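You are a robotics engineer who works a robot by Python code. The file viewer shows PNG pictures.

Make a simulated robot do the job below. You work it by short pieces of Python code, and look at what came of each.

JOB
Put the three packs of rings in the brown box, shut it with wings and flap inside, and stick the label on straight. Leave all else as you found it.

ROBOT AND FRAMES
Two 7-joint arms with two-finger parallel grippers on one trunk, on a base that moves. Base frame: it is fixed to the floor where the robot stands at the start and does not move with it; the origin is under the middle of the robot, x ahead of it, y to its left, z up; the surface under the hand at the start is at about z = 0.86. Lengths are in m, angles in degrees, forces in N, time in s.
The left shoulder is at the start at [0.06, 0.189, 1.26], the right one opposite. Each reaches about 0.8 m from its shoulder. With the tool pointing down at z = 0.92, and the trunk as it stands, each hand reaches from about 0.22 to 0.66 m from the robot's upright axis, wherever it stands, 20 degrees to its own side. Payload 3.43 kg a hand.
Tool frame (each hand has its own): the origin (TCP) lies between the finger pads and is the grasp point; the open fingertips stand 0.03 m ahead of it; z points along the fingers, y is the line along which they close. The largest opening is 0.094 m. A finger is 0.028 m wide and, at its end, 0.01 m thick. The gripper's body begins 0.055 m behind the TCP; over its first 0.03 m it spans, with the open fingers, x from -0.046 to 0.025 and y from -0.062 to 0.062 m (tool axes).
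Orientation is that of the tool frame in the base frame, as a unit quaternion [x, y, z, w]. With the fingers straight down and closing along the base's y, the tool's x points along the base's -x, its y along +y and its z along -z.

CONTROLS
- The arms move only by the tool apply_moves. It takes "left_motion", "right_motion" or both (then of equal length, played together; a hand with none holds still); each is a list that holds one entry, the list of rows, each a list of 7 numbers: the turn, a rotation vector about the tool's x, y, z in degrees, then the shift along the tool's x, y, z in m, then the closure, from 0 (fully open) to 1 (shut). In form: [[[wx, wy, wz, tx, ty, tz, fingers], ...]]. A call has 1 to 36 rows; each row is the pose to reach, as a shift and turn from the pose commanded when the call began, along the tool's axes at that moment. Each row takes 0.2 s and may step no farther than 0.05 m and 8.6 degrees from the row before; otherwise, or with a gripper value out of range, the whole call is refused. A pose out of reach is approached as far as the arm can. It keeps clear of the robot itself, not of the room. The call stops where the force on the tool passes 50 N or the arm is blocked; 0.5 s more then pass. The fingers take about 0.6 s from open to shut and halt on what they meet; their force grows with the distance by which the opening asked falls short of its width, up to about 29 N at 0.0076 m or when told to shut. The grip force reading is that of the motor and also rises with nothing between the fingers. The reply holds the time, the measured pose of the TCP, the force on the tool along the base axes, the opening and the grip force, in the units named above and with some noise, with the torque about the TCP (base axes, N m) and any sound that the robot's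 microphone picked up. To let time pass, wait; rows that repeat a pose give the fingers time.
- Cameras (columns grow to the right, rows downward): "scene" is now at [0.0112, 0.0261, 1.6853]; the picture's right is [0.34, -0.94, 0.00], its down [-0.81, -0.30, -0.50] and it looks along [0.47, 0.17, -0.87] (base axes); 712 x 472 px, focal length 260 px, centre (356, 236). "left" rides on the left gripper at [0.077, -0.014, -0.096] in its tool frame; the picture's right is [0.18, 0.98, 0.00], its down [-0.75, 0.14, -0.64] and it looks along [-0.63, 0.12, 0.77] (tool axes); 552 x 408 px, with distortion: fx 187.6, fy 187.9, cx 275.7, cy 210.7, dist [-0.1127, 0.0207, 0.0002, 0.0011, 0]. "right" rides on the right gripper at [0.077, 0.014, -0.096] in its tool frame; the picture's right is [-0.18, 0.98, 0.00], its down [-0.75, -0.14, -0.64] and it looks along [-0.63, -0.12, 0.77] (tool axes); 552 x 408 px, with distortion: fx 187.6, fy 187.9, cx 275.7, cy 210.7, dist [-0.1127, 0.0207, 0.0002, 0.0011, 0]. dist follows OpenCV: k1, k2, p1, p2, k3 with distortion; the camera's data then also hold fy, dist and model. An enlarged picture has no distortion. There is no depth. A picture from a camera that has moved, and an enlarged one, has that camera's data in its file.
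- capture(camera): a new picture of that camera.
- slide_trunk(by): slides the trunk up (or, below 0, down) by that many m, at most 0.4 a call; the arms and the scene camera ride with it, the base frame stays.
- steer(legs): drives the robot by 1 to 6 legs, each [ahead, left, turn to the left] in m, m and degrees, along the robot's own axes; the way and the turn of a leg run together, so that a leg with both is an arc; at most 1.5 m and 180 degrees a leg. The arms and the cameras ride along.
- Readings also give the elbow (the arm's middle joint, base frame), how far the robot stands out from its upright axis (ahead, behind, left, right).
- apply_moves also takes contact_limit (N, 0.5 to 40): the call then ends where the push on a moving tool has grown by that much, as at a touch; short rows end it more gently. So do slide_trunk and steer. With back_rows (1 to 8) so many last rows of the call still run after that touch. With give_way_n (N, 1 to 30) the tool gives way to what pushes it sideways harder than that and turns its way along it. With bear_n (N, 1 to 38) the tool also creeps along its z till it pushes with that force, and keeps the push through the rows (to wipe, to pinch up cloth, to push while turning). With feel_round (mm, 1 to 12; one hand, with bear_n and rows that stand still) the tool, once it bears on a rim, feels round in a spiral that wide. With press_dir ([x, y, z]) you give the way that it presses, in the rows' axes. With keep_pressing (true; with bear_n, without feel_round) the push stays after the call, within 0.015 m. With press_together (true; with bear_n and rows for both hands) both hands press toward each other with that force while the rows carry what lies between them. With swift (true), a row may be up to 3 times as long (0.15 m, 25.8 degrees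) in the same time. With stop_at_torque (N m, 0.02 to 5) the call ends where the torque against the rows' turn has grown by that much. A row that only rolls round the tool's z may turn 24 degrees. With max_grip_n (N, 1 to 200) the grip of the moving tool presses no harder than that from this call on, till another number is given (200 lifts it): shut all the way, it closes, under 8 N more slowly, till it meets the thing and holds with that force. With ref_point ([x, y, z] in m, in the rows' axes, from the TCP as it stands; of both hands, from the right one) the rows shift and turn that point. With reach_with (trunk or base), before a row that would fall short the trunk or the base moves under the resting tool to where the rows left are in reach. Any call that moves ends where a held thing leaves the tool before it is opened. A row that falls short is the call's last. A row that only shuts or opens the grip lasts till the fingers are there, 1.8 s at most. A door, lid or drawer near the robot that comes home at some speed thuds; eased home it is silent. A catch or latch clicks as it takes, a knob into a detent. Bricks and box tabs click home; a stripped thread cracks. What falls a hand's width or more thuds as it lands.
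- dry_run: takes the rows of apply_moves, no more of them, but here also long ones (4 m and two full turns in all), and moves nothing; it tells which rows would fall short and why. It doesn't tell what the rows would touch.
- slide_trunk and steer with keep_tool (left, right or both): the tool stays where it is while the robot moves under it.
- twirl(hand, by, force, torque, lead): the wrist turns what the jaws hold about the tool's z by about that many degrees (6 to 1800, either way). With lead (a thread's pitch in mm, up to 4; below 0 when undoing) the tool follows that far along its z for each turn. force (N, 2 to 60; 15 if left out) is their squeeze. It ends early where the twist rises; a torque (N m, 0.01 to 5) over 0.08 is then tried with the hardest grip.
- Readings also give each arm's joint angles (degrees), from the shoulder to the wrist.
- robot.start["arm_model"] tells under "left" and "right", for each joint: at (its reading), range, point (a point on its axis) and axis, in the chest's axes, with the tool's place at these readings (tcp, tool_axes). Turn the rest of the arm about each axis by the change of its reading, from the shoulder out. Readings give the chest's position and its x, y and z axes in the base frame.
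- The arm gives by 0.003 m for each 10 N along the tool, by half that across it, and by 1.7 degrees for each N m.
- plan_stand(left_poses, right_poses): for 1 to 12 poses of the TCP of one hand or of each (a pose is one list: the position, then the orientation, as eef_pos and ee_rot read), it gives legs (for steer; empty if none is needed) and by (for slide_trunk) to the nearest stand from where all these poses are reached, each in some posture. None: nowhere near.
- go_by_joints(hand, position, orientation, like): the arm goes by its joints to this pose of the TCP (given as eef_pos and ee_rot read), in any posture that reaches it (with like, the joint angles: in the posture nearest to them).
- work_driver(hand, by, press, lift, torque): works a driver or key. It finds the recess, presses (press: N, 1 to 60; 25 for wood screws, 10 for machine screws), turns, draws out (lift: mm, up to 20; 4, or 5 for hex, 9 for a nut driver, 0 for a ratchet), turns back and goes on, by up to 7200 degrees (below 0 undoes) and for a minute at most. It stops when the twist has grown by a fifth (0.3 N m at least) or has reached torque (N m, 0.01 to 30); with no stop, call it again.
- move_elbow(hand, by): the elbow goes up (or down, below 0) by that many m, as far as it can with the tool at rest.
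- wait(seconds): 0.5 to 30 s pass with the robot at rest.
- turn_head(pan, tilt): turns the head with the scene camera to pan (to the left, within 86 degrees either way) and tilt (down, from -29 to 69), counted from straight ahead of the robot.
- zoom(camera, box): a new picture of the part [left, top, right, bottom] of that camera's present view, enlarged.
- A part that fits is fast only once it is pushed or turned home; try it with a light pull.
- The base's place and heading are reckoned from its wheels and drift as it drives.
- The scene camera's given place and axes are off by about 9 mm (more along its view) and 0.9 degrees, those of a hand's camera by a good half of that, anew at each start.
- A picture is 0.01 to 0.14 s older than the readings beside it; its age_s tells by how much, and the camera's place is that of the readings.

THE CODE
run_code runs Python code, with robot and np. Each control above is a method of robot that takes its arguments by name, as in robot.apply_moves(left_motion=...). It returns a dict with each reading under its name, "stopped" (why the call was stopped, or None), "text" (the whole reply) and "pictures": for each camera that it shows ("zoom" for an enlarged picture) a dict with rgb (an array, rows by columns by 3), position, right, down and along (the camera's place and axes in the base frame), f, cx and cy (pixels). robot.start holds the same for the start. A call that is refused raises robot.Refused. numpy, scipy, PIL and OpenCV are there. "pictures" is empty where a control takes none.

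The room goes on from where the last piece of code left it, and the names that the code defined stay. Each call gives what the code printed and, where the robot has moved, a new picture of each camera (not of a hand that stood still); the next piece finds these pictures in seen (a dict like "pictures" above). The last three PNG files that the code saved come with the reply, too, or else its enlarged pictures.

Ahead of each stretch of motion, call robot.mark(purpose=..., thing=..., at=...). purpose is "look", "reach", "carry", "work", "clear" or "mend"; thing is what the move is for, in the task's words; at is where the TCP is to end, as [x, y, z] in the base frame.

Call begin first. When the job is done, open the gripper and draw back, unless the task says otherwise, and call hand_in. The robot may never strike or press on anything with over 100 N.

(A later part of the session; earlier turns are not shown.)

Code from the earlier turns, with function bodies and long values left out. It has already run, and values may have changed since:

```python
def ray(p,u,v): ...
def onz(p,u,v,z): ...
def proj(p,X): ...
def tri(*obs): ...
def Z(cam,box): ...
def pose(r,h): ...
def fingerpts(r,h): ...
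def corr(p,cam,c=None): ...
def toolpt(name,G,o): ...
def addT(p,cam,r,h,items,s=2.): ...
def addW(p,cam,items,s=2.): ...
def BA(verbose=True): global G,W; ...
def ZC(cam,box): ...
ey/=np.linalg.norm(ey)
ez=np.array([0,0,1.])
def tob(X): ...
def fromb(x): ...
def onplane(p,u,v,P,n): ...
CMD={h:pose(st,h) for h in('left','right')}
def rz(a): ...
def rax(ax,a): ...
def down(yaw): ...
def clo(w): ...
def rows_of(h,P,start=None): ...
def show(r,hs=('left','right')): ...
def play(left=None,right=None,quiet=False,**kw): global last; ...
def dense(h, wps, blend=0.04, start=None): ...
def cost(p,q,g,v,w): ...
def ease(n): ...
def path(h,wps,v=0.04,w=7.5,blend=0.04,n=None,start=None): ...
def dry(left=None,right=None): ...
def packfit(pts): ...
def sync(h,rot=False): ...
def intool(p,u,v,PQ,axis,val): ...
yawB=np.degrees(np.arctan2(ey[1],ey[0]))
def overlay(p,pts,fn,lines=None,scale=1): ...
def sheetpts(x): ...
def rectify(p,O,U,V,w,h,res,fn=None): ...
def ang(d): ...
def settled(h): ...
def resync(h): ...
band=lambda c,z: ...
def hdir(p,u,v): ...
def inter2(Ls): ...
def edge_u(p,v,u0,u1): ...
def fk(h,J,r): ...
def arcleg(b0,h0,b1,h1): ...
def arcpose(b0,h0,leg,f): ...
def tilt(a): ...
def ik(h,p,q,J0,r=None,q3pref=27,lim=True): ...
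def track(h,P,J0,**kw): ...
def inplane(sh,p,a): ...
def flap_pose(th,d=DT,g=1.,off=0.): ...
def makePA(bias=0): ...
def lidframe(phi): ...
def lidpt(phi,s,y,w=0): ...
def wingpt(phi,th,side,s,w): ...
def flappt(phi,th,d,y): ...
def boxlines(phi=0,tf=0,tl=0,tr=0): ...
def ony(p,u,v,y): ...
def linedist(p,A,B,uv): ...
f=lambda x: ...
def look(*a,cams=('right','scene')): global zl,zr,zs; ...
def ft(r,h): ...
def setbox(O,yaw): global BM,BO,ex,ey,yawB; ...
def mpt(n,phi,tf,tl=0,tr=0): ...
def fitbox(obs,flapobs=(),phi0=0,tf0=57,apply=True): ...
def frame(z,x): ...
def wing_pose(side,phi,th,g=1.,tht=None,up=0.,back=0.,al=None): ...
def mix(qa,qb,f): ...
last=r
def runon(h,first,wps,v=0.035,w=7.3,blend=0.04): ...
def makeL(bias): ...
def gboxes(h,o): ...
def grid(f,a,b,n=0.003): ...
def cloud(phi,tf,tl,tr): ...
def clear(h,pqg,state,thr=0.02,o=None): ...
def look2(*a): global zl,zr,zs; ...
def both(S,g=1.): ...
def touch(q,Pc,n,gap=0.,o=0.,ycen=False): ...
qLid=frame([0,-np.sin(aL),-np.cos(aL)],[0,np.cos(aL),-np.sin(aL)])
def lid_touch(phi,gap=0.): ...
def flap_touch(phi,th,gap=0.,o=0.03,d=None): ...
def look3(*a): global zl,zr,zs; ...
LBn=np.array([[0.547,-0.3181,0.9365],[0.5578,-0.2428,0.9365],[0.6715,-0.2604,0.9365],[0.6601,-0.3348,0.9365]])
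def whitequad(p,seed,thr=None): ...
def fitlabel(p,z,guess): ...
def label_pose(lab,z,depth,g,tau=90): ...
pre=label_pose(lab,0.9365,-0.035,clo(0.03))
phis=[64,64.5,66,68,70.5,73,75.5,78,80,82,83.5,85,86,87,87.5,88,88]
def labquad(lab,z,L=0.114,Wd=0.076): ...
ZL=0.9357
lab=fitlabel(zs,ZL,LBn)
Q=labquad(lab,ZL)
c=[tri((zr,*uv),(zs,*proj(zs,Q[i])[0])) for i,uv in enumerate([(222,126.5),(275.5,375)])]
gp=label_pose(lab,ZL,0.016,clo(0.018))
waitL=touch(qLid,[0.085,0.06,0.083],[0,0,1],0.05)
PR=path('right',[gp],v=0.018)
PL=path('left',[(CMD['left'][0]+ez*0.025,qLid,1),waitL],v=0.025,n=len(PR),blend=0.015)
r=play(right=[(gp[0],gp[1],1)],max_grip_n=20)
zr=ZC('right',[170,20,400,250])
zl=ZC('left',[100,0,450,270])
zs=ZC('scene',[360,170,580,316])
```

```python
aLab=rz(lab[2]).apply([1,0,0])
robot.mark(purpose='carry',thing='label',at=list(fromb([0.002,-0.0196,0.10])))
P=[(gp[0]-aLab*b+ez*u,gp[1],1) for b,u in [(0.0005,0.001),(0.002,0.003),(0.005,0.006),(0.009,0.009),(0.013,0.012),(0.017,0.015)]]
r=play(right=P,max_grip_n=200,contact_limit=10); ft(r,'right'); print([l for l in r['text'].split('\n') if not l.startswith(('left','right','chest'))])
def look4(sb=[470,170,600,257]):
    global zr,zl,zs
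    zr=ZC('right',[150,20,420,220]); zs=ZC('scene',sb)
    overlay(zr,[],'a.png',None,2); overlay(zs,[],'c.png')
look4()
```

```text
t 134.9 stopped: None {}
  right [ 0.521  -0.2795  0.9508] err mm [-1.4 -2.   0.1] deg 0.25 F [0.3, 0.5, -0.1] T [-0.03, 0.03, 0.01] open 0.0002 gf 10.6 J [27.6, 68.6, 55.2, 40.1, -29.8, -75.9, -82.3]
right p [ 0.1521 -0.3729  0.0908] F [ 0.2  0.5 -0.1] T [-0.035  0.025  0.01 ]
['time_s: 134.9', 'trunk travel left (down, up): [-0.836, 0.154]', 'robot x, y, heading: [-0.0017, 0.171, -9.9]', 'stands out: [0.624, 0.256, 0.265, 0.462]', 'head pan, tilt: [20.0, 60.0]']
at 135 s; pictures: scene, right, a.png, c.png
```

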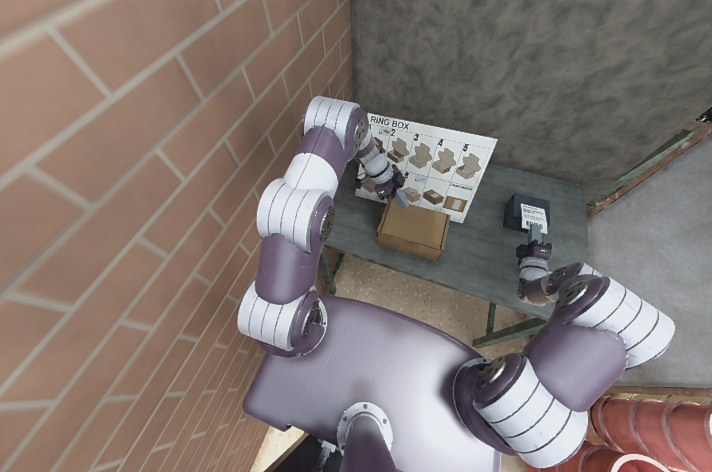

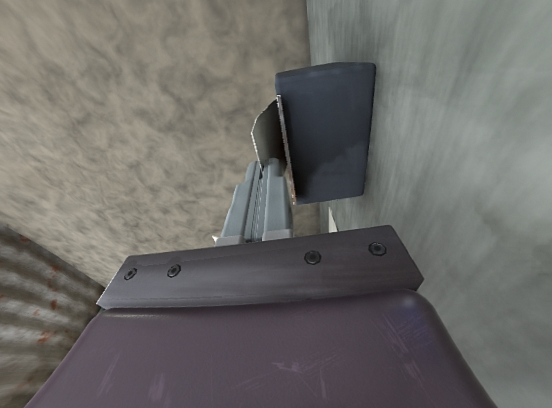

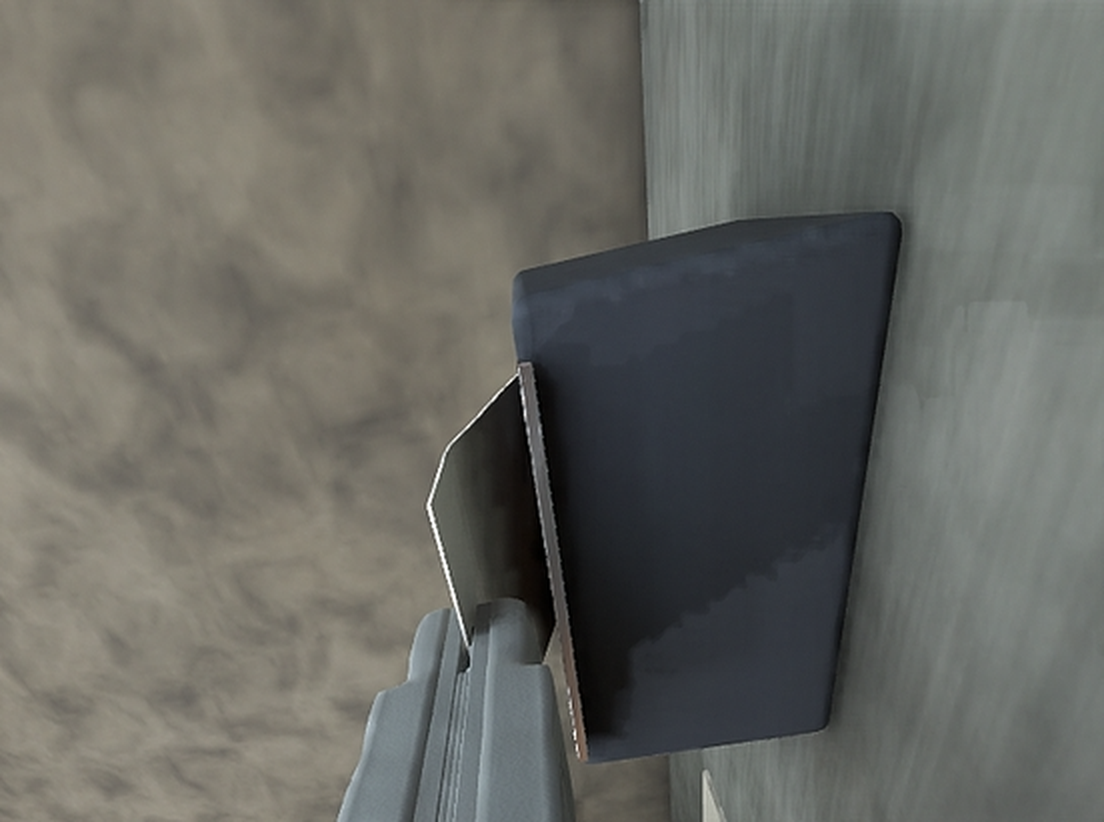

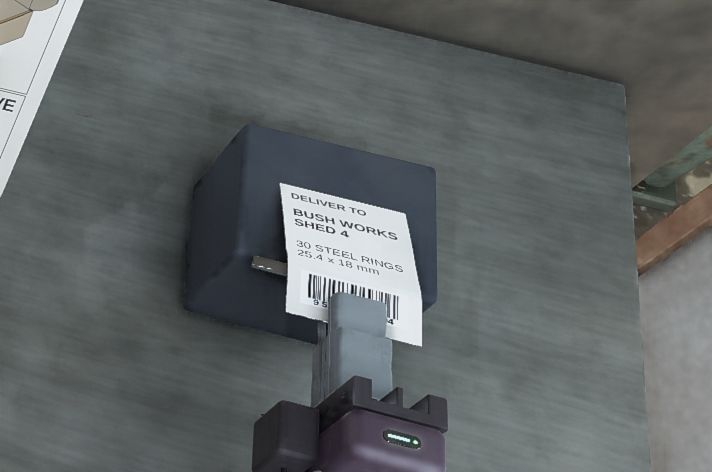

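```python
qH=tilt(90)*down(yawB)
P=path('right',[(fromb([0.10,-0.368,0.158]),gp[1],1),(fromb([0.03,-0.20,0.175]),qH,1)],v=0.025,blend=0.03)
dry(right=P)
r=play(right=P); ft(r,'right')
look4([400,165,570,278])
zl=ZC('left',[150,100,400,270]); zl['rgb']=255*(np.array(zl['rgb'])/255)**0.7; overlay(zl,[],'b.png',None,2)
```

```text
every row is in reach
t 138.1 stopped: None {}
  right [ 0.4276 -0.0891  1.0359] err mm [-1.5 -0.3  0.9] deg 0.12 F [0.0, -0.1, 0.0] T [-0.02, -0.01, 0.03] open 0.0002 gf 10.3 J [-0.2, 28.4, 84.1, 76.1, -0.3, -98.5, -90.1]
right p [ 0.0286 -0.2005  0.1759] F [ 0.  -0.1  0. ] T [-0.018 -0.013  0.03 ]
at 138 s; pictures: scene, right, a.png, c.png, b.png
```

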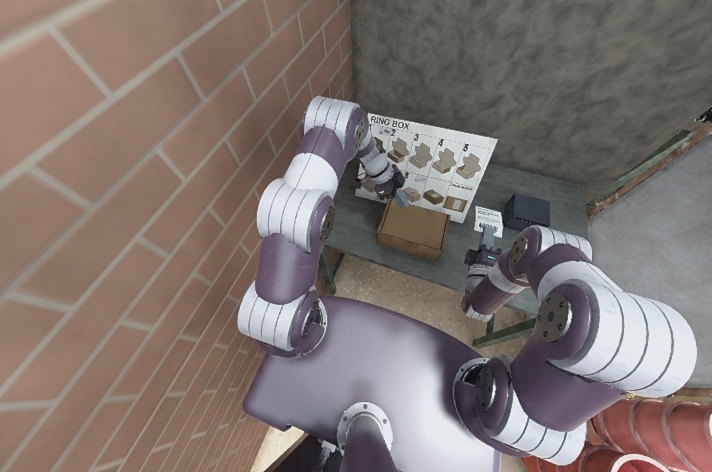

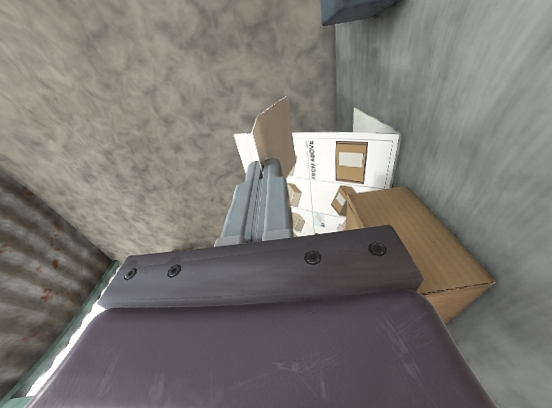

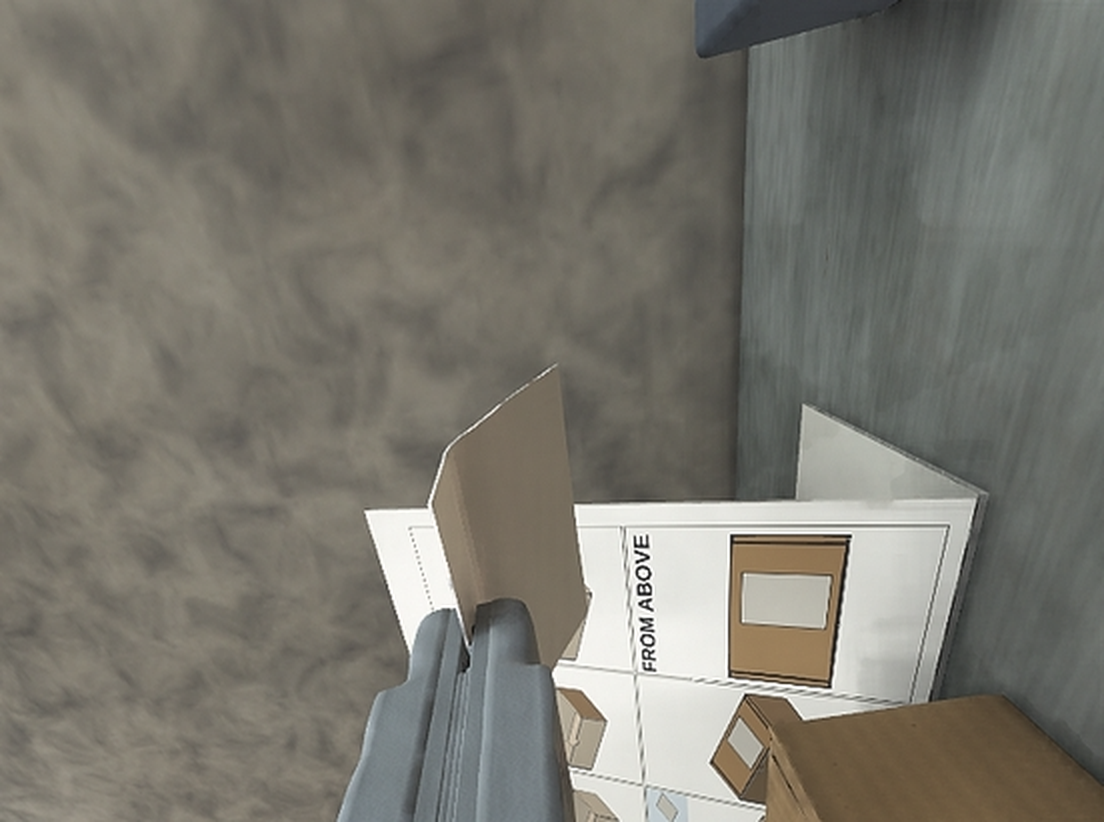

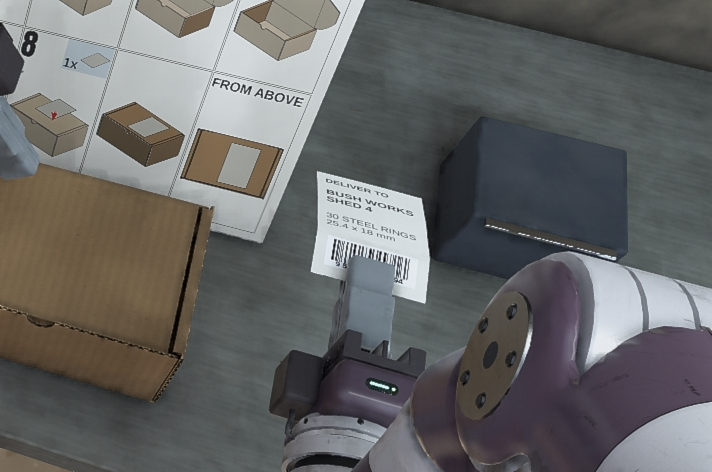

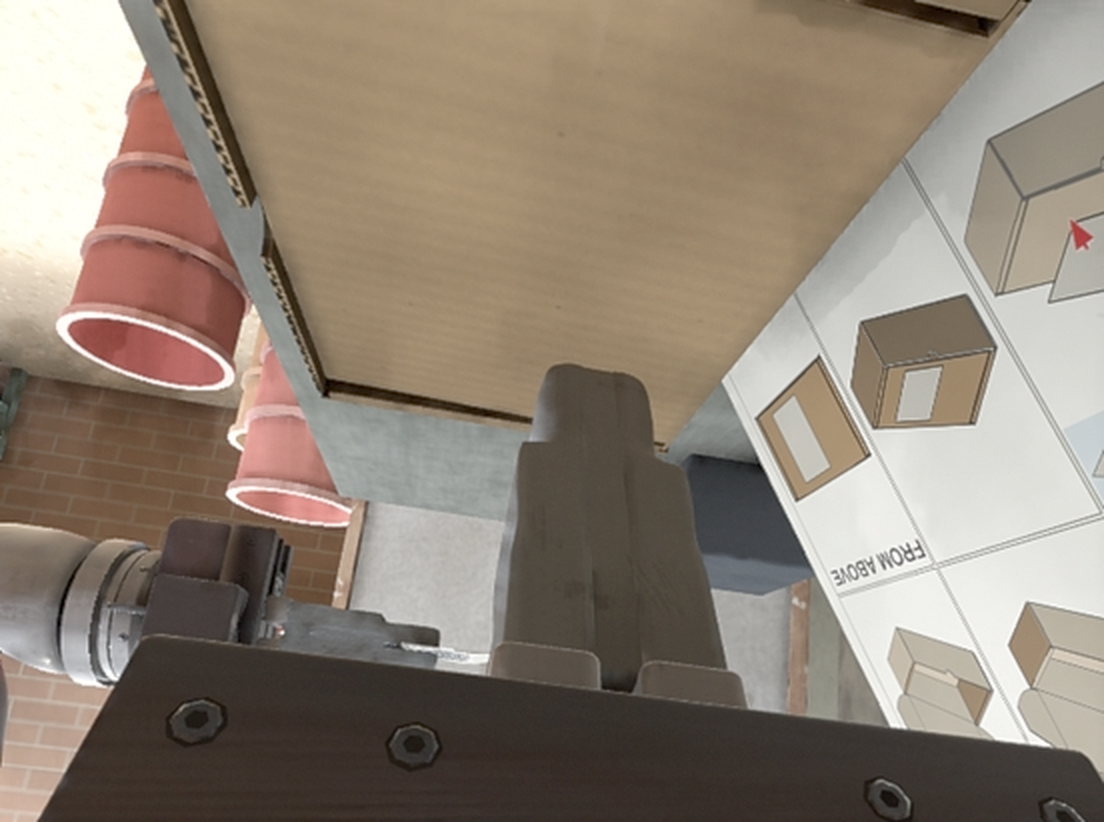

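```python
zs1=ZC('scene',[448,193,528,247]); zs2=ZC('scene',[362,195,468,265])
pq=settled('right')
for n,a,b in [('near R',(215,252.5),(425,303)),('far R',(277.5,182),(420,198)),('far L',(294,305),(318,171))]:
    X,e=tri((zr,*a),(zs,*b)); print(n,pq[1].inv().apply(X-pq[0]),e)
print([intool(zr,u/2,v/2,pq,0,0.038) for u,v in [(430,505),(445,450),(480,418),(520,388),(555,364)]])
```

```text
near R [0.0388 0.0007 0.012 ] [0.0009, 0.0009]
far R [0.0381 0.0256 0.1214] [0.0014, 0.0014]
far L [-0.0366  0.0263  0.1222] [0.0008, 0.0008]
[array([ 0.038 , -0.0007,  0.0178]), array([ 0.038 , -0.0012,  0.0536]), array([0.038 , 0.0051, 0.0779]), array([0.038 , 0.0147, 0.1051]), array([0.038 , 0.0253, 0.1314])]
at 138 s; pictures: 275_zoom.png, 276_zoom.png
```

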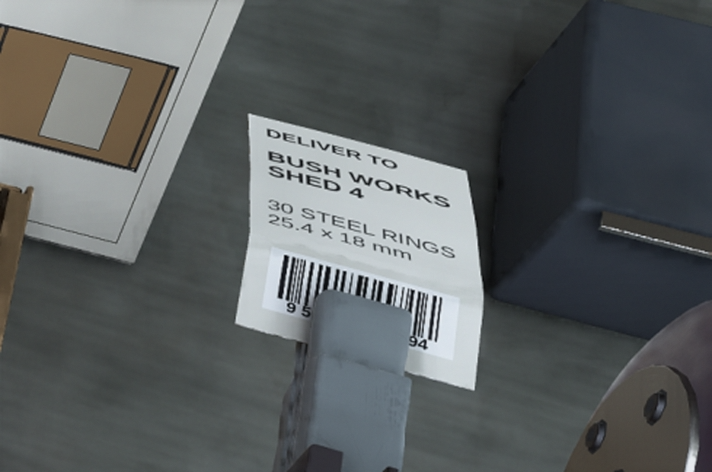

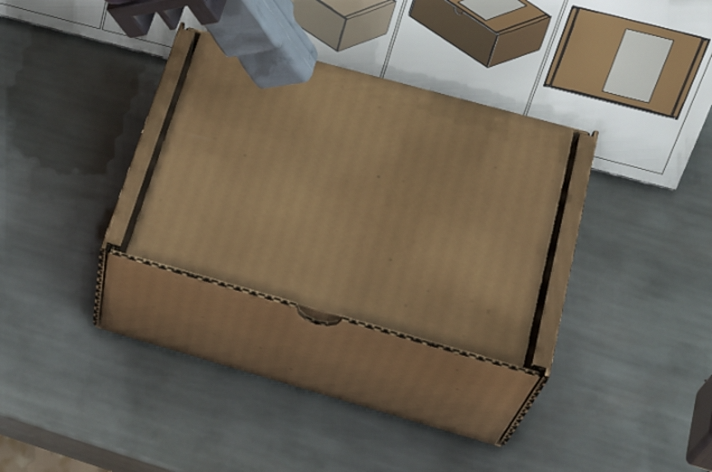

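```python
N=[intool(zs1,*uv,pq,1,0.0) for uv in [(236,323),(475,389)]]; Fa=[intool(zs1,*uv,pq,1,0.026) for uv in [(249,113),(466,170)]]
print(N,Fa,[np.degrees(np.arctan2((a[1]-a[0])[2],(a[1]-a[0])[0])) for a in (N,Fa)])
for n,a,b in [('front',(110,252),(541,373)),('right',(524,366),(574,131)),('left',(126,252),(199,35)),('back',(322,60),(574,130))]:
    A,B_=tob(onz(zs2,*a,0.945)),tob(onz(zs2,*b,0.945)); print(n,A,B_,ang(B_-A))
print('tool yaw',ang(pq[1].apply([0,0,1]))-(yawB-90))
zl=ZC('left',[140,0,420,210]); zl['rgb']=255*(np.array(zl['rgb'])/255)**0.7; overlay(zl,[],'b.png',boxlines(90,90,90,90)[:1],2)
```

```text
[array([-0.0377, -0.    ,  0.0111]), array([ 0.0379, -0.    ,  0.0113])] [array([-0.0378,  0.026 ,  0.1211]), array([0.0376, 0.026 , 0.121 ])] [np.float64(0.18929230661621016), np.float64(-0.03833369925847181)]
front [-0.0042  0.1055  0.085 ] [-0.0002 -0.1051  0.085 ] -88.909042765433
right [ 0.0008 -0.0969  0.085 ] [ 0.1411 -0.0953  0.085 ] 0.632768687479556
left [-0.0016  0.0981  0.085 ] [0.1373 0.1008 0.085 ] 1.127913567616475
back [0.1426 0.0359 0.085 ] [ 0.1417 -0.0952  0.085 ] -90.40172180237202
tool yaw -0.14201262723086572
at 138 s; pictures: b.png
```

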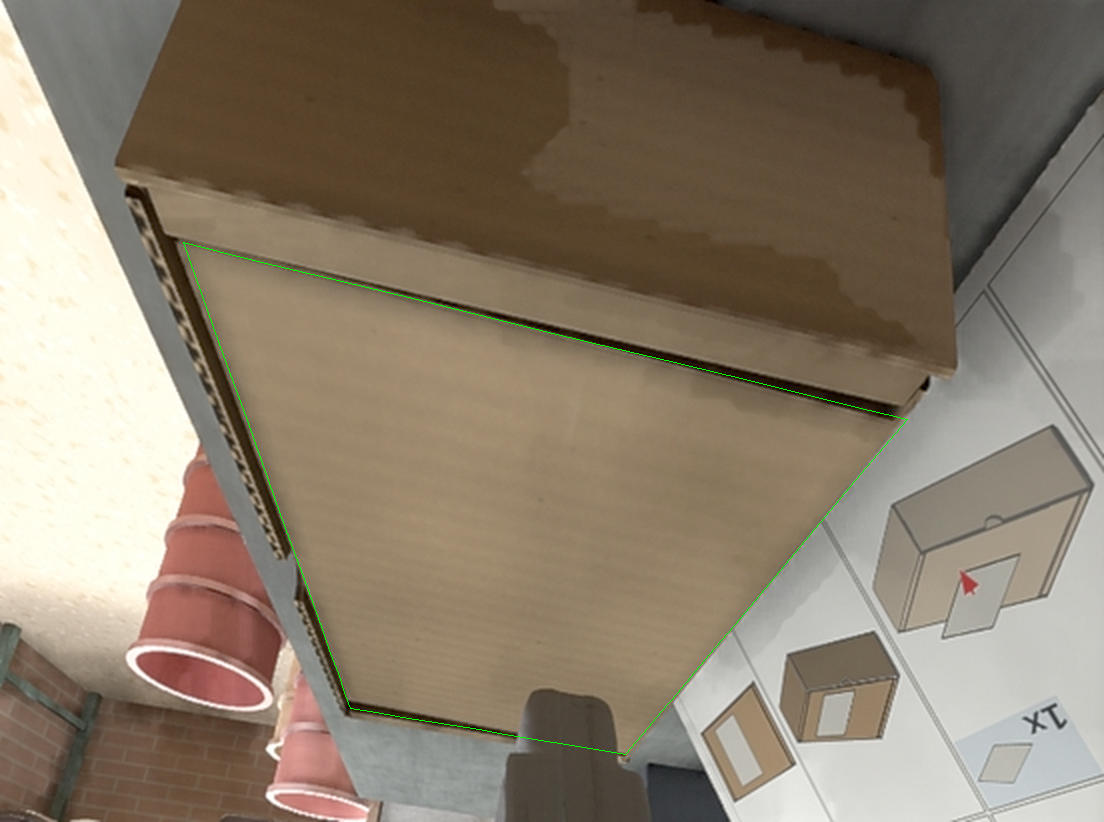

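```python
setbox(fromb([-0.0012,0.0005,0]),yawB-90+0.65)
CMD['right']=((pq[0]+np.array(last['right_eef_pos']))/2,CMD['right'][1])
YLAB=-0.0196; ZT=0.0845
def lay(beta,hj,g=1.,dx=0.):
    b=np.radians(beta); xj=0.129-np.sqrt(0.076**2-min(hj,0.026)**2)+dx
    return (fromb([xj-0.050*np.cos(b),YLAB,ZT+hj+0.050*np.sin(b)]),tilt(90-beta)*down(yawB),g)
P=path('right',[(lay(2,0.062)[0]-ey*0.015,lay(2,0)[1],1),lay(3,0.043)],v=0.028,blend=0.03)
PD=[lay(4,0.036),lay(6,0.029),lay(9,0.021),lay(12.5,0.014),lay(16,0.008),lay(18,0.0048)]
for Q in PD[-2:]: print(clear('right',Q,(90,90,90,90)))
d=dry(right=P+PD)
if d['text'].startswith('every'): r=play(right=P); ft(r,'right')
tq=[fromb([x,YLAB+y,ZT]) for x,y in[(0.015,-.038),(0.015,.038),(.129,.038),(.129,-.038),(0.015,-.038)]]
def look5():
    global zr,zl,zs
    zr=ZC('right',[170,30,430,225]); zl=ZC('left',[140,60,420,270]); zs=ZC('scene',[350,175,490,268])
    zl['rgb']=255*(np.array(zl['rgb'])/255)**0.7
    overlay(zr,tq,'a.png',None,2); overlay(zl,tq,'b.png',None,2); overlay(zs,tq,'c.png')
look5()
```

```text
{'walls': (6.5, 'finp'), 'lid': (6.0, 'tipp'), 'flap': (8.4, 'finp')}
{'walls': (5.0, 'finp'), 'lid': (3.8, 'tipp'), 'flap': (6.9, 'finp')}
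every row is in reach
t 140.8 stopped: None {}
  right [0.4361 0.094  0.9877] err mm [ 0.2  0.5 -2.4] deg 0.18 F [-0.9, -0.2, 0.4] T [0.02, 0.04, 0.0] open 0.0002 gf 10.6 J [-45.5, 42.5, 76.4, 63.3, 44.2, -88.6, -88.5]
right p [ 0.0078 -0.0191  0.1277] F [-0.9 -0.3  0.4] T [0.014 0.043 0.   ]
at 141 s; pictures: scene, right, a.png, b.png, c.png
```

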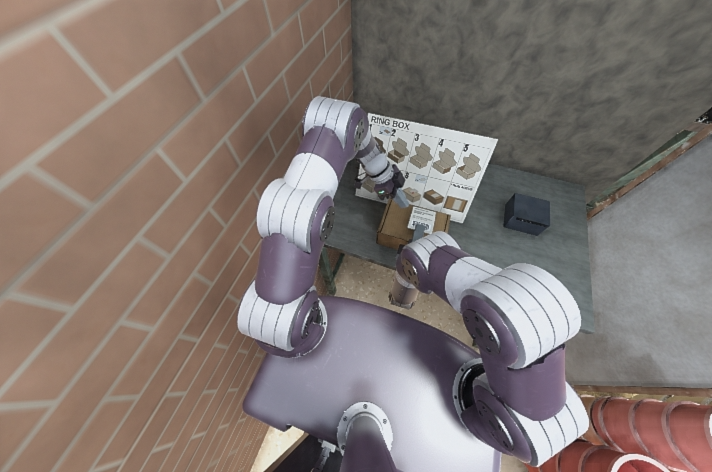

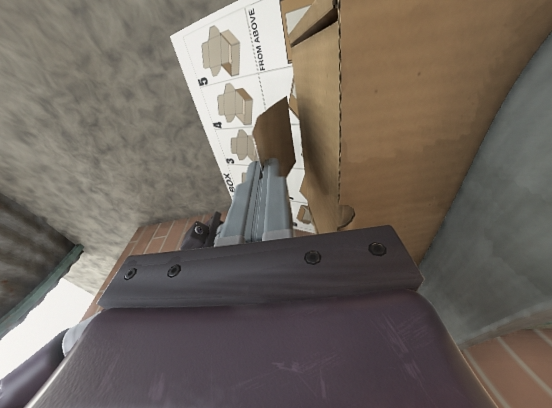

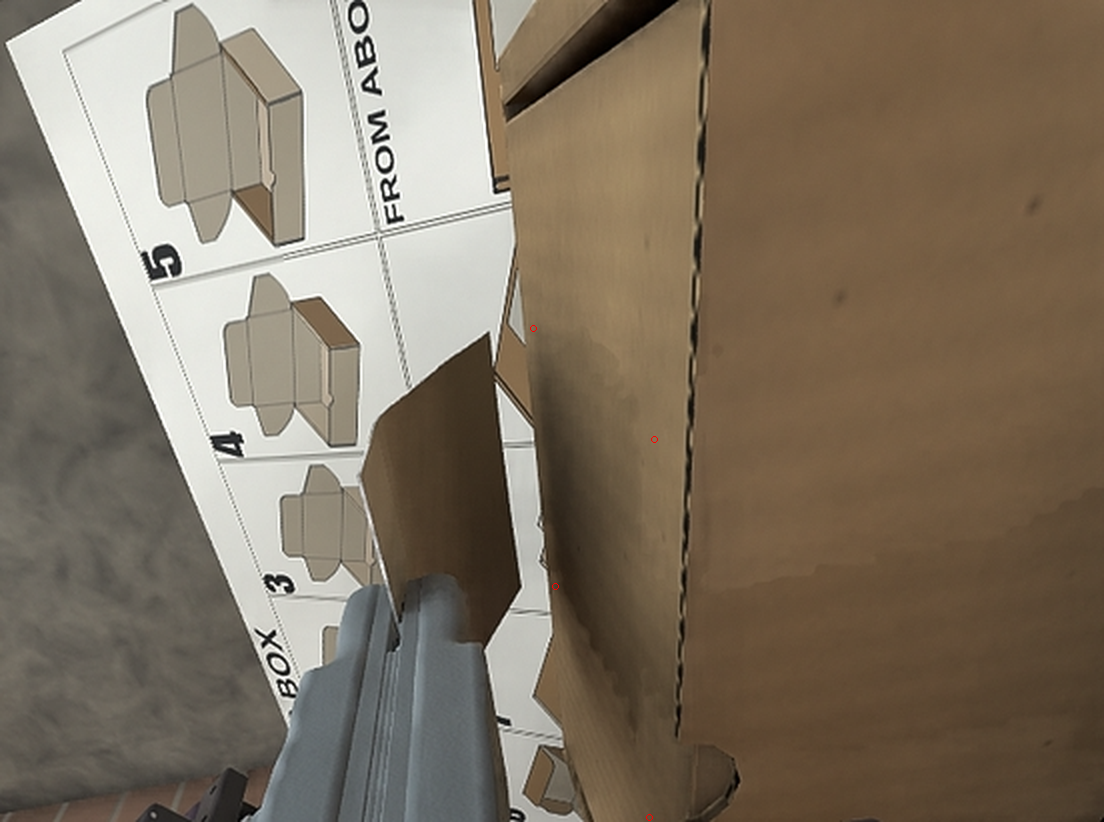

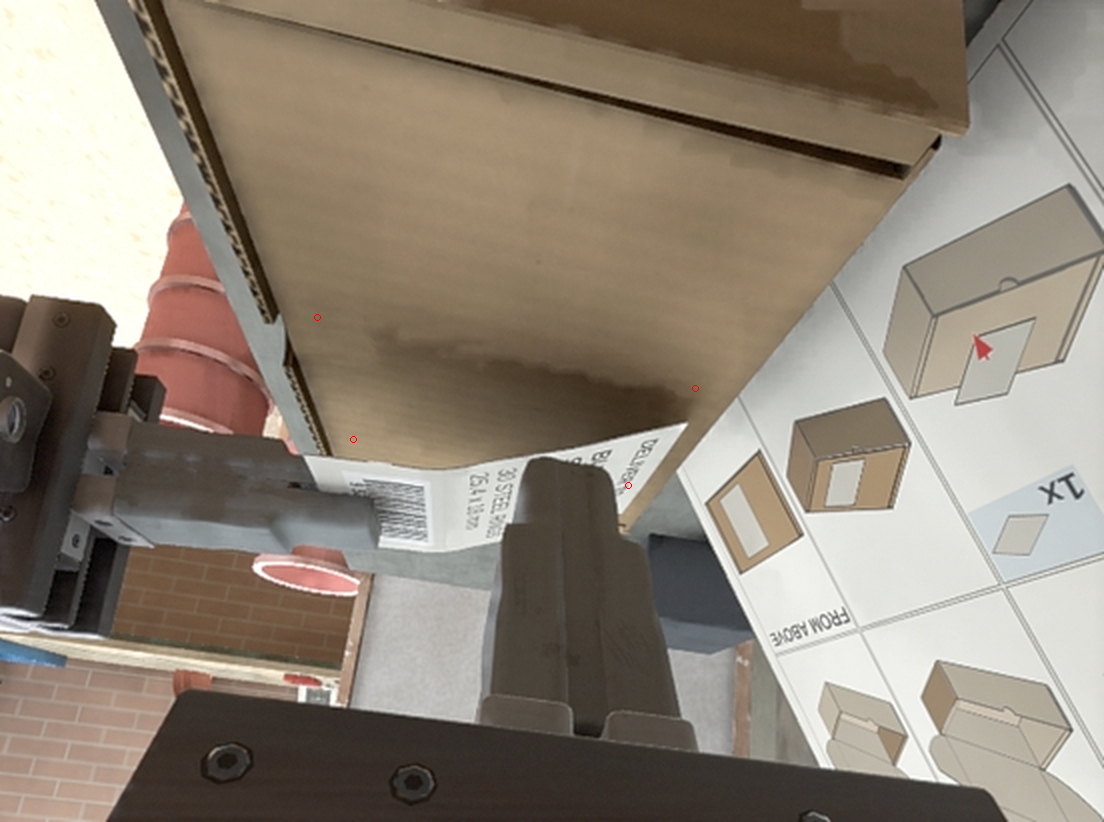

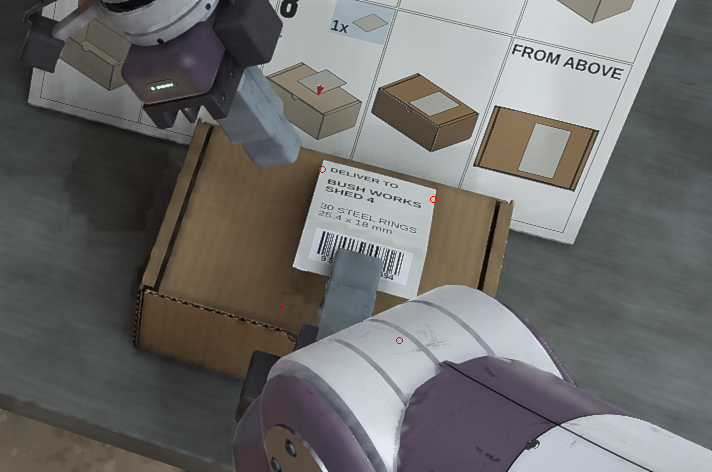

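```python
A,B_=tob(onz(zs,293,267,0.987)),tob(onz(zs,418,299,0.987)); print(A,B_,ang(B_-A))
A,B_=tob(onz(zs,323,160,0.957)),tob(onz(zs,436,189,0.957)); print(A,B_,ang(B_-A))
pq=settled('right'); print(tob(pq[0]),ang(pq[1].apply([0,0,1]))-(yawB-90))
CMD['right']=((pq[0]+np.array(last['right_eef_pos']))/2,CMD['right'][1])
CMD['left']=((settled('left')[0]+np.array(last['left_eef_pos']))/2,CMD['left'][1])
aP=np.radians(28); qP=frame([0,-np.sin(aP),-np.cos(aP)],[0,np.cos(aP),-np.sin(aP)])
def dab(x,gap,y=YLAB,o=0.): return touch(qP,[x,y,ZT-0.0018],[0,0,1],gap,o)
PD=[lay(4,0.037),lay(6,0.030),lay(9,0.022),lay(12.5,0.014),lay(16,0.008),lay(18,0.0045)]
PL=path('left',[dab(0.108,0.045,y=0.03),dab(0.113,0.022)],n=8,v=0.025)
print(len(PL))
d=dry(left=PL+[dab(0.113,0),dab(0.03,0)])
r=play(right=PD,left=PL); ft(r,'right'); ft(r,'left')
look5()
```

```text
[0.0197 0.0194 0.127 ] [ 0.0217 -0.0577  0.127 ] -88.49888462812348
[0.1274 0.0201 0.097 ] [ 0.1281 -0.0562  0.097 ] -89.51109609839787
[ 0.0075 -0.0198  0.1282] -0.09222944333763117
8
every row is in reach
t 142.8 stopped: None {}
  left [0.5419 0.0789 0.9965] err mm [ 1.7 -0.  -2.8] deg 0.46 F [0.4, -0.5, 0.6] T [0.0, 0.02, 0.03] open 0.0 gf 23.0 J [-10.8, 58.1, 13.4, 68.3, -137.2, -42.9, 68.7]
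  right [0.434  0.0932 0.9652] err mm [ 0.1 -0.7  0.7] deg 0.12 F [-0.8, -1.1, 0.1] T [-0.01, 0.0, -0.08] open 0.0002 gf 9.9 J [-44.1, 36.7, 74.4, 70.3, 42.6, -73.1, -89.0]
right p [ 0.0058 -0.0202  0.1052] F [-0.6 -1.2  0.1] T [-0.01  -0.002 -0.08 ]
left p [ 0.1146 -0.0178  0.1365] F [ 0.5 -0.4  0.6] T [-0.003  0.02   0.03 ]
at 143 s; pictures: scene, right, left, a.png, b.png, c.png
```

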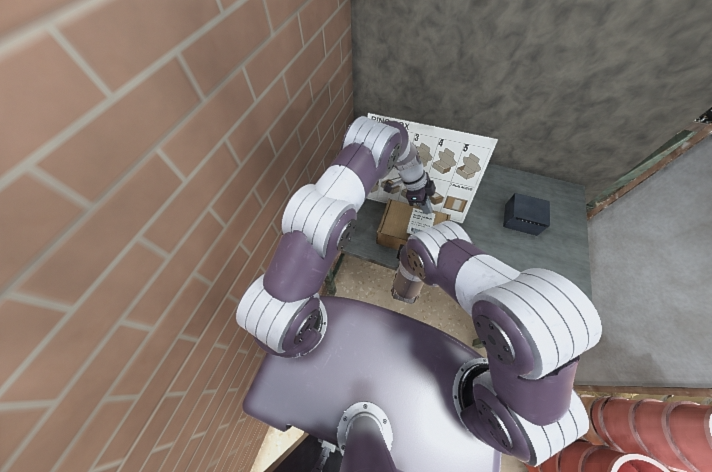

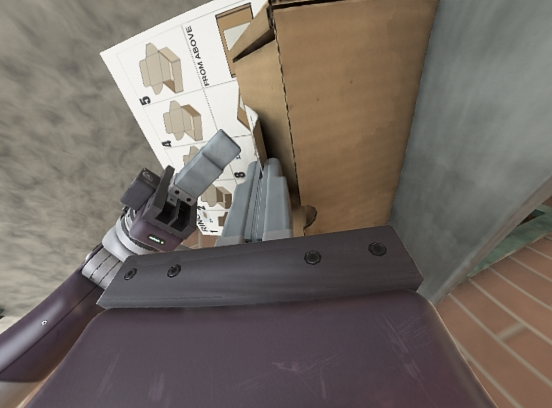

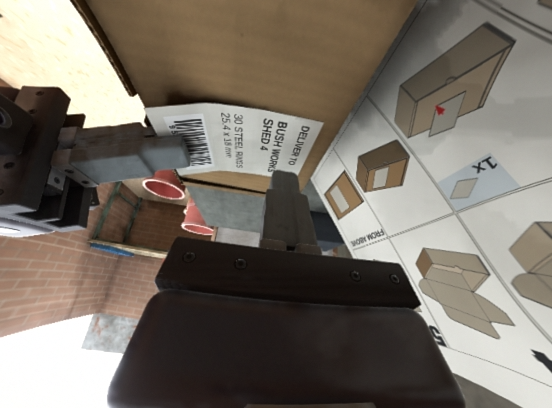

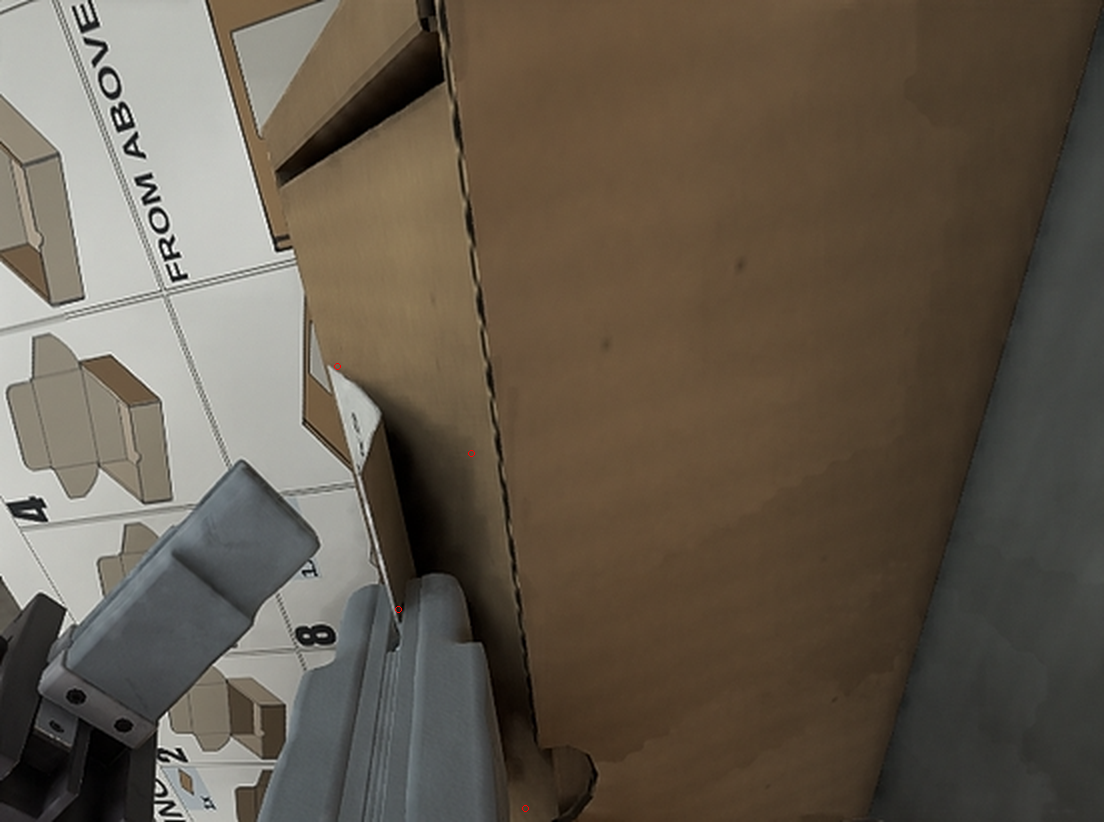

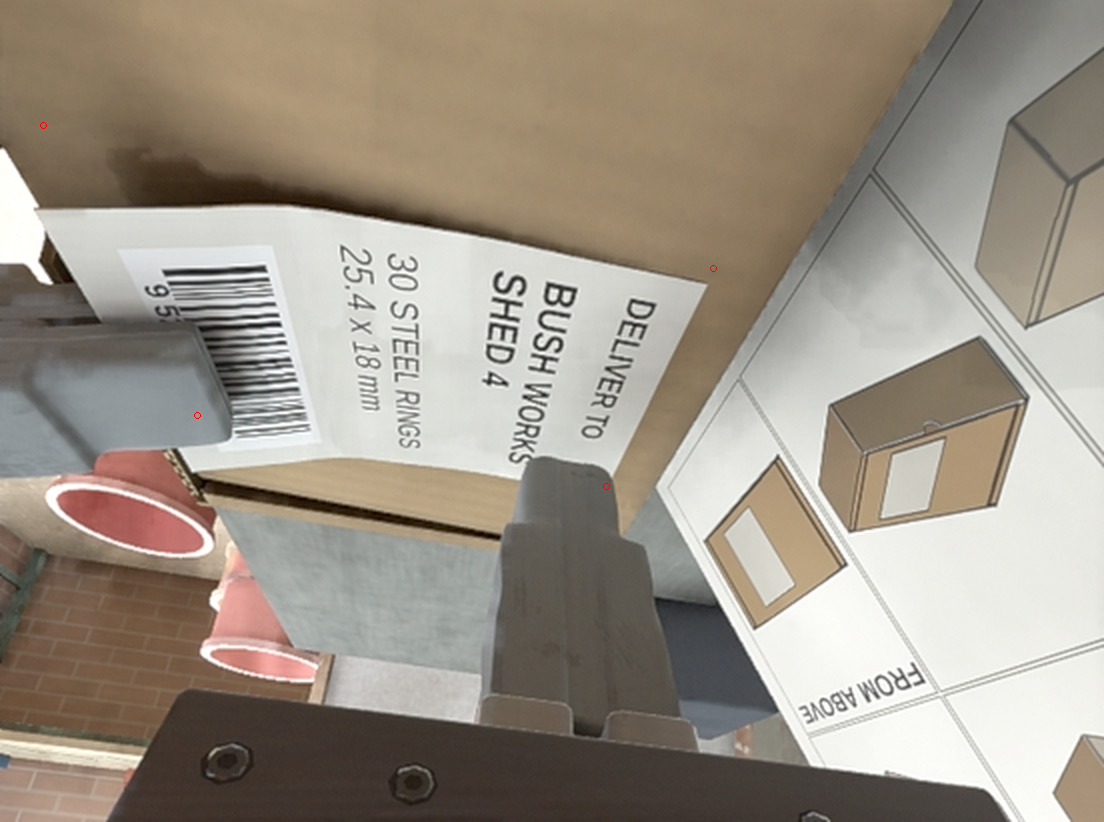

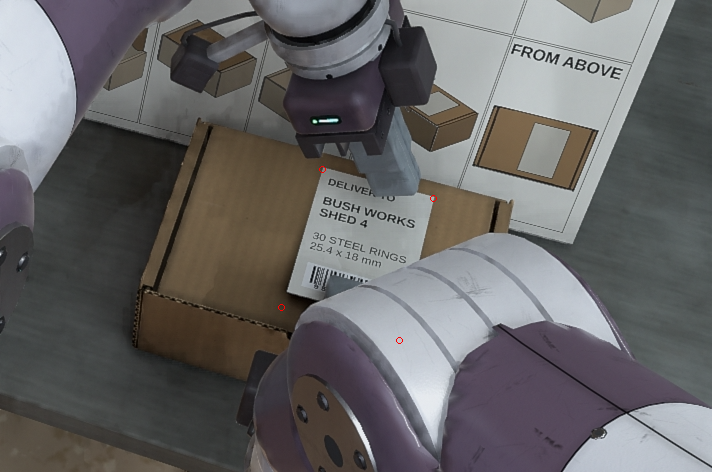

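```python
CMD['left']=((settled('left')[0]+np.array(last['left_eef_pos']))/2,CMD['left'][1])
robot.mark(purpose='work',thing='label',at=list(dab(0.111,0)[0]))
r=play(left=[dab(0.111,g) for g in (0.015,0.010,0.006,0.003,0.001,-0.001,-0.0025,-0.004,-0.0055)],contact_limit=6); ft(r,'left'); ft(r,'right')
print('gap',pose(r,'left')[0][2]-dab(0.111,0)[0][2]); print([l for l in r['text'].split('\n') if not l.startswith(('left','right','chest'))])
look5()
```

```text
t 145.0 stopped: stopped in row 8 (left hand): the force on the tool changed by as much as was asked; the commanded pose now lies on the row's line, as far along as the tool got {}
  left [0.5385 0.0799 0.9785] err mm [0. 0. 0.] deg 0.0 F [1.1, 0.1, 1.2] T [-0.02, 0.0, 0.0] open 0.0 gf 22.3 J [-10.7, 59.9, 14.3, 67.5, -135.7, -41.5, 66.8]
left p [ 0.1111 -0.0173  0.1185] F [1.1 0.3 1.2] T [-0.02  -0.003  0.   ]
right p [ 0.006  -0.02    0.1052] F [-0.6 -0.1 -0.6] T [0.03  0.005 0.   ]
gap 0.0012038546130874739
['time_s: 145.0', 'trunk travel left (down, up): [-0.834, 0.156]', 'robot x, y, heading: [-0.0016, 0.1711, -9.9]', 'stands out: [0.601, 0.256, 0.266, 0.281]', 'head pan, tilt: [20.0, 60.0]', "stopped in row 8 (left hand): the force on the tool changed by as much as was asked; the commanded pose now lies on the row's line, as far along as the tool got"]
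at 145 s; pictures: scene, left, a.png, b.png, c.png
```

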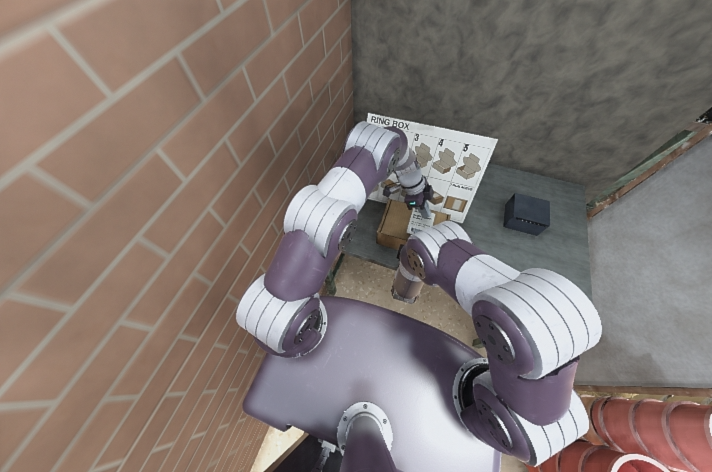

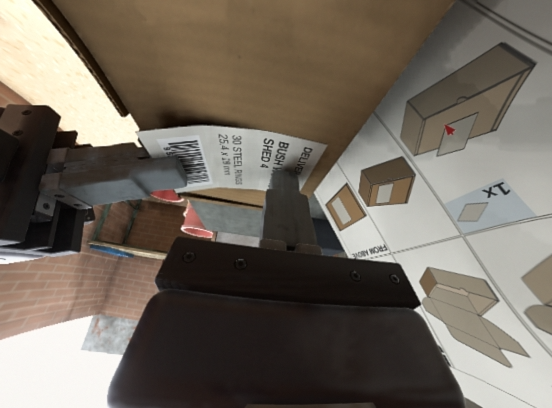

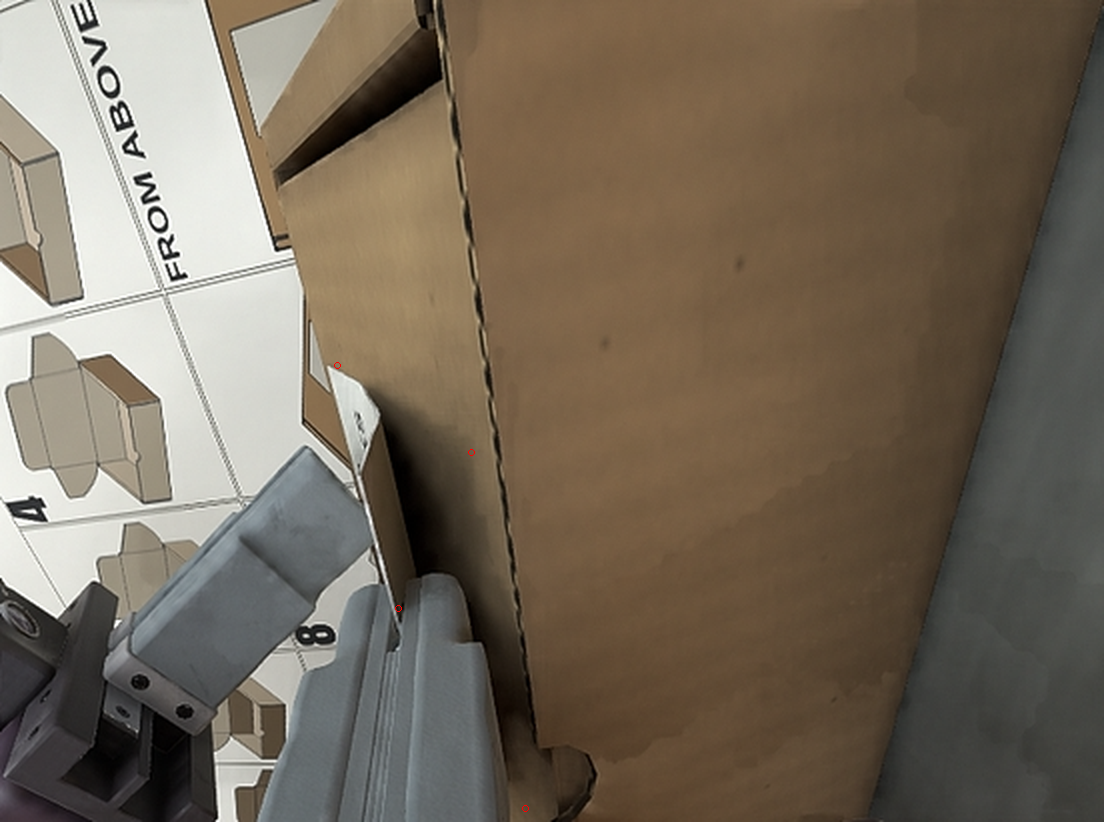

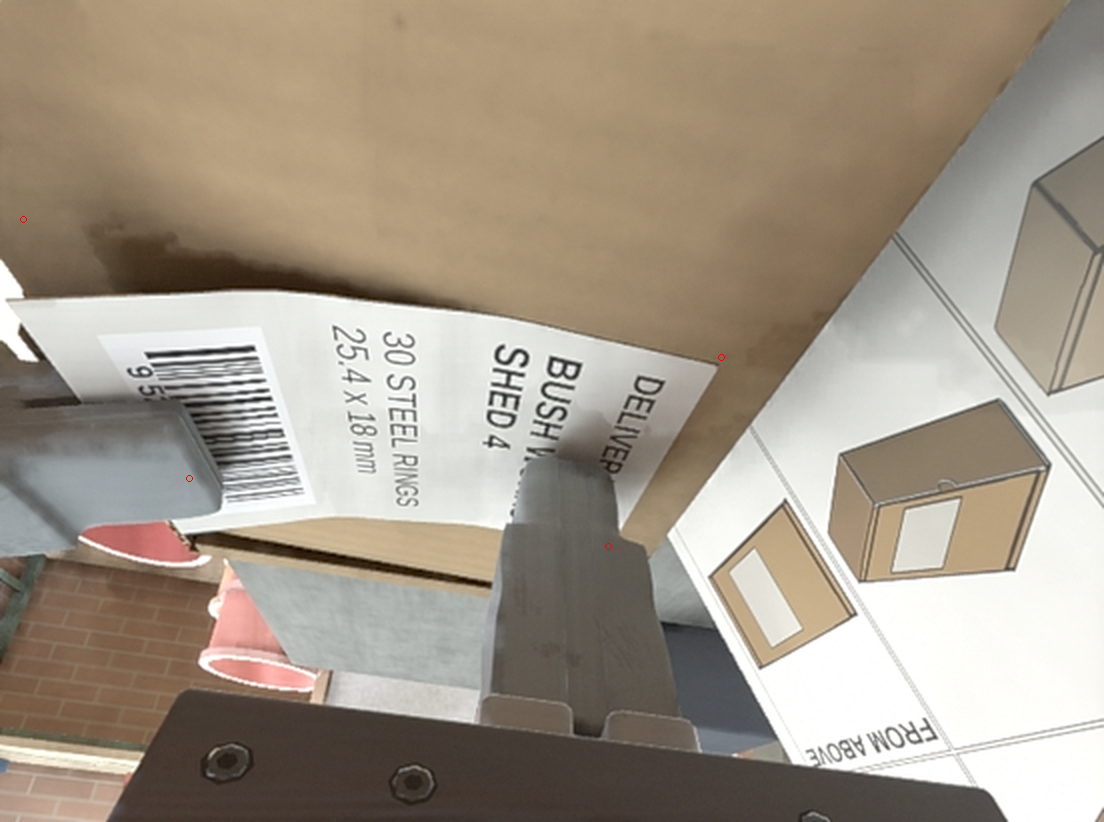

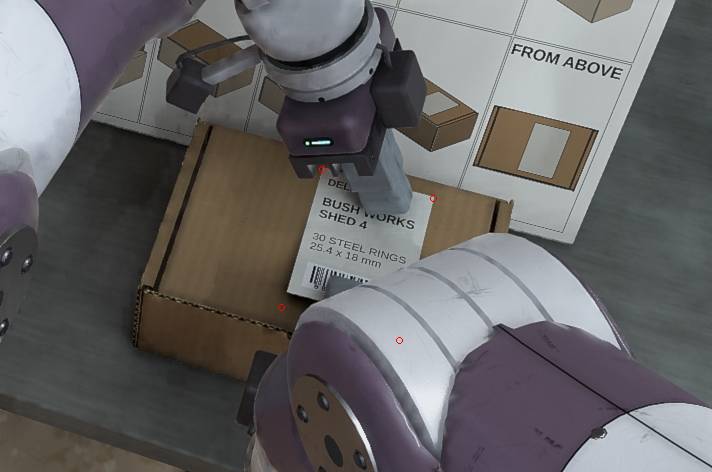

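```python
pL=CMD['left'][0].copy(); qLc=CMD['left'][1]; pR,qR=CMD['right']; zR_=qR.apply([0,0,1])
r=play(left=[(pL-ez*0.002,qLc,1)],right=[(pR+ez*0.002,qR,1)]); ft(r,'left'); ft(r,'right')
endR=(fromb([-0.05,-0.19,0.14]),tilt(72)*down(yawB),clo(0.05))
robot.mark(purpose='clear',thing='label',at=list(endR[0]))
g3=clo(0.013)
P=[(pR+ez*0.004,qR,g3),(pR+ez*0.004-zR_*0.002,qR,g3),(pR+ez*0.004-zR_*0.008,qR,g3),(pR+ez*0.0035-zR_*0.017,qR,g3),(pR+ez*0.003-zR_*0.028,qR,g3),(pR+ez*0.003-zR_*0.038,qR,g3)]
r=play(right=P[:1]); 
if r['right_opening']>0.006:
    r=play(right=P[1:]); ft(r,'left'); ft(r,'right')
look5()
```

```text
t 145.4 stopped: None {}
  left [0.5376 0.0805 0.9793] err mm [-0.9  0.6  2.8] deg 0.3 F [1.4, -1.1, 4.5] T [-0.07, -0.04, -0.02] open 0.0 gf 23.1 J [-10.7, 59.8, 14.5, 67.7, -135.3, -41.2, 66.2]
  right [0.4337 0.0935 0.9669] err mm [-0.2 -0.4  0.4] deg 0.25 F [-1.0, -0.2, 0.0] T [0.03, -0.01, -0.01] open 0.0002 gf 10.5 J [-44.0, 36.2, 74.3, 70.6, 42.5, -72.9, -89.1]
left p [ 0.1101 -0.0169  0.1193] F [ 1.6 -0.9  4.5] T [-0.063 -0.05  -0.02 ]
right p [ 0.0055 -0.02    0.1069] F [-1.  -0.4  0. ] T [ 0.031 -0.005 -0.01 ]
t 146.1 stopped: None {}
  right [0.4352 0.0929 0.969 ] err mm [ 1.3 -1.   0.5] deg 0.25 F [0.7, -0.6, 0.9] T [0.02, 0.03, 0.0] open 0.0133 gf 0.1 J [-43.9, 35.7, 74.2, 71.0, 42.5, -72.7, -89.3]
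t 147.6 stopped: None {}
  right [0.399  0.0972 0.9782] err mm [ 0.9 -2.2 -1. ] deg 0.2 F [0.0, 0.3, 0.1] T [0.0, -0.01, -0.01] open 0.0133 gf 0.0 J [-49.4, 31.0, 77.1, 76.8, 47.1, -75.3, -86.1]
left p [ 0.11   -0.0169  0.1193] F [-0.6  1.1  5.5] T [-0.024  0.027  0.02 ]
right p [-0.0294 -0.0216  0.1182] F [-0.   0.3  0.1] T [ 0.002 -0.01  -0.01 ]
at 148 s; pictures: scene, right, a.png, b.png, c.png
```

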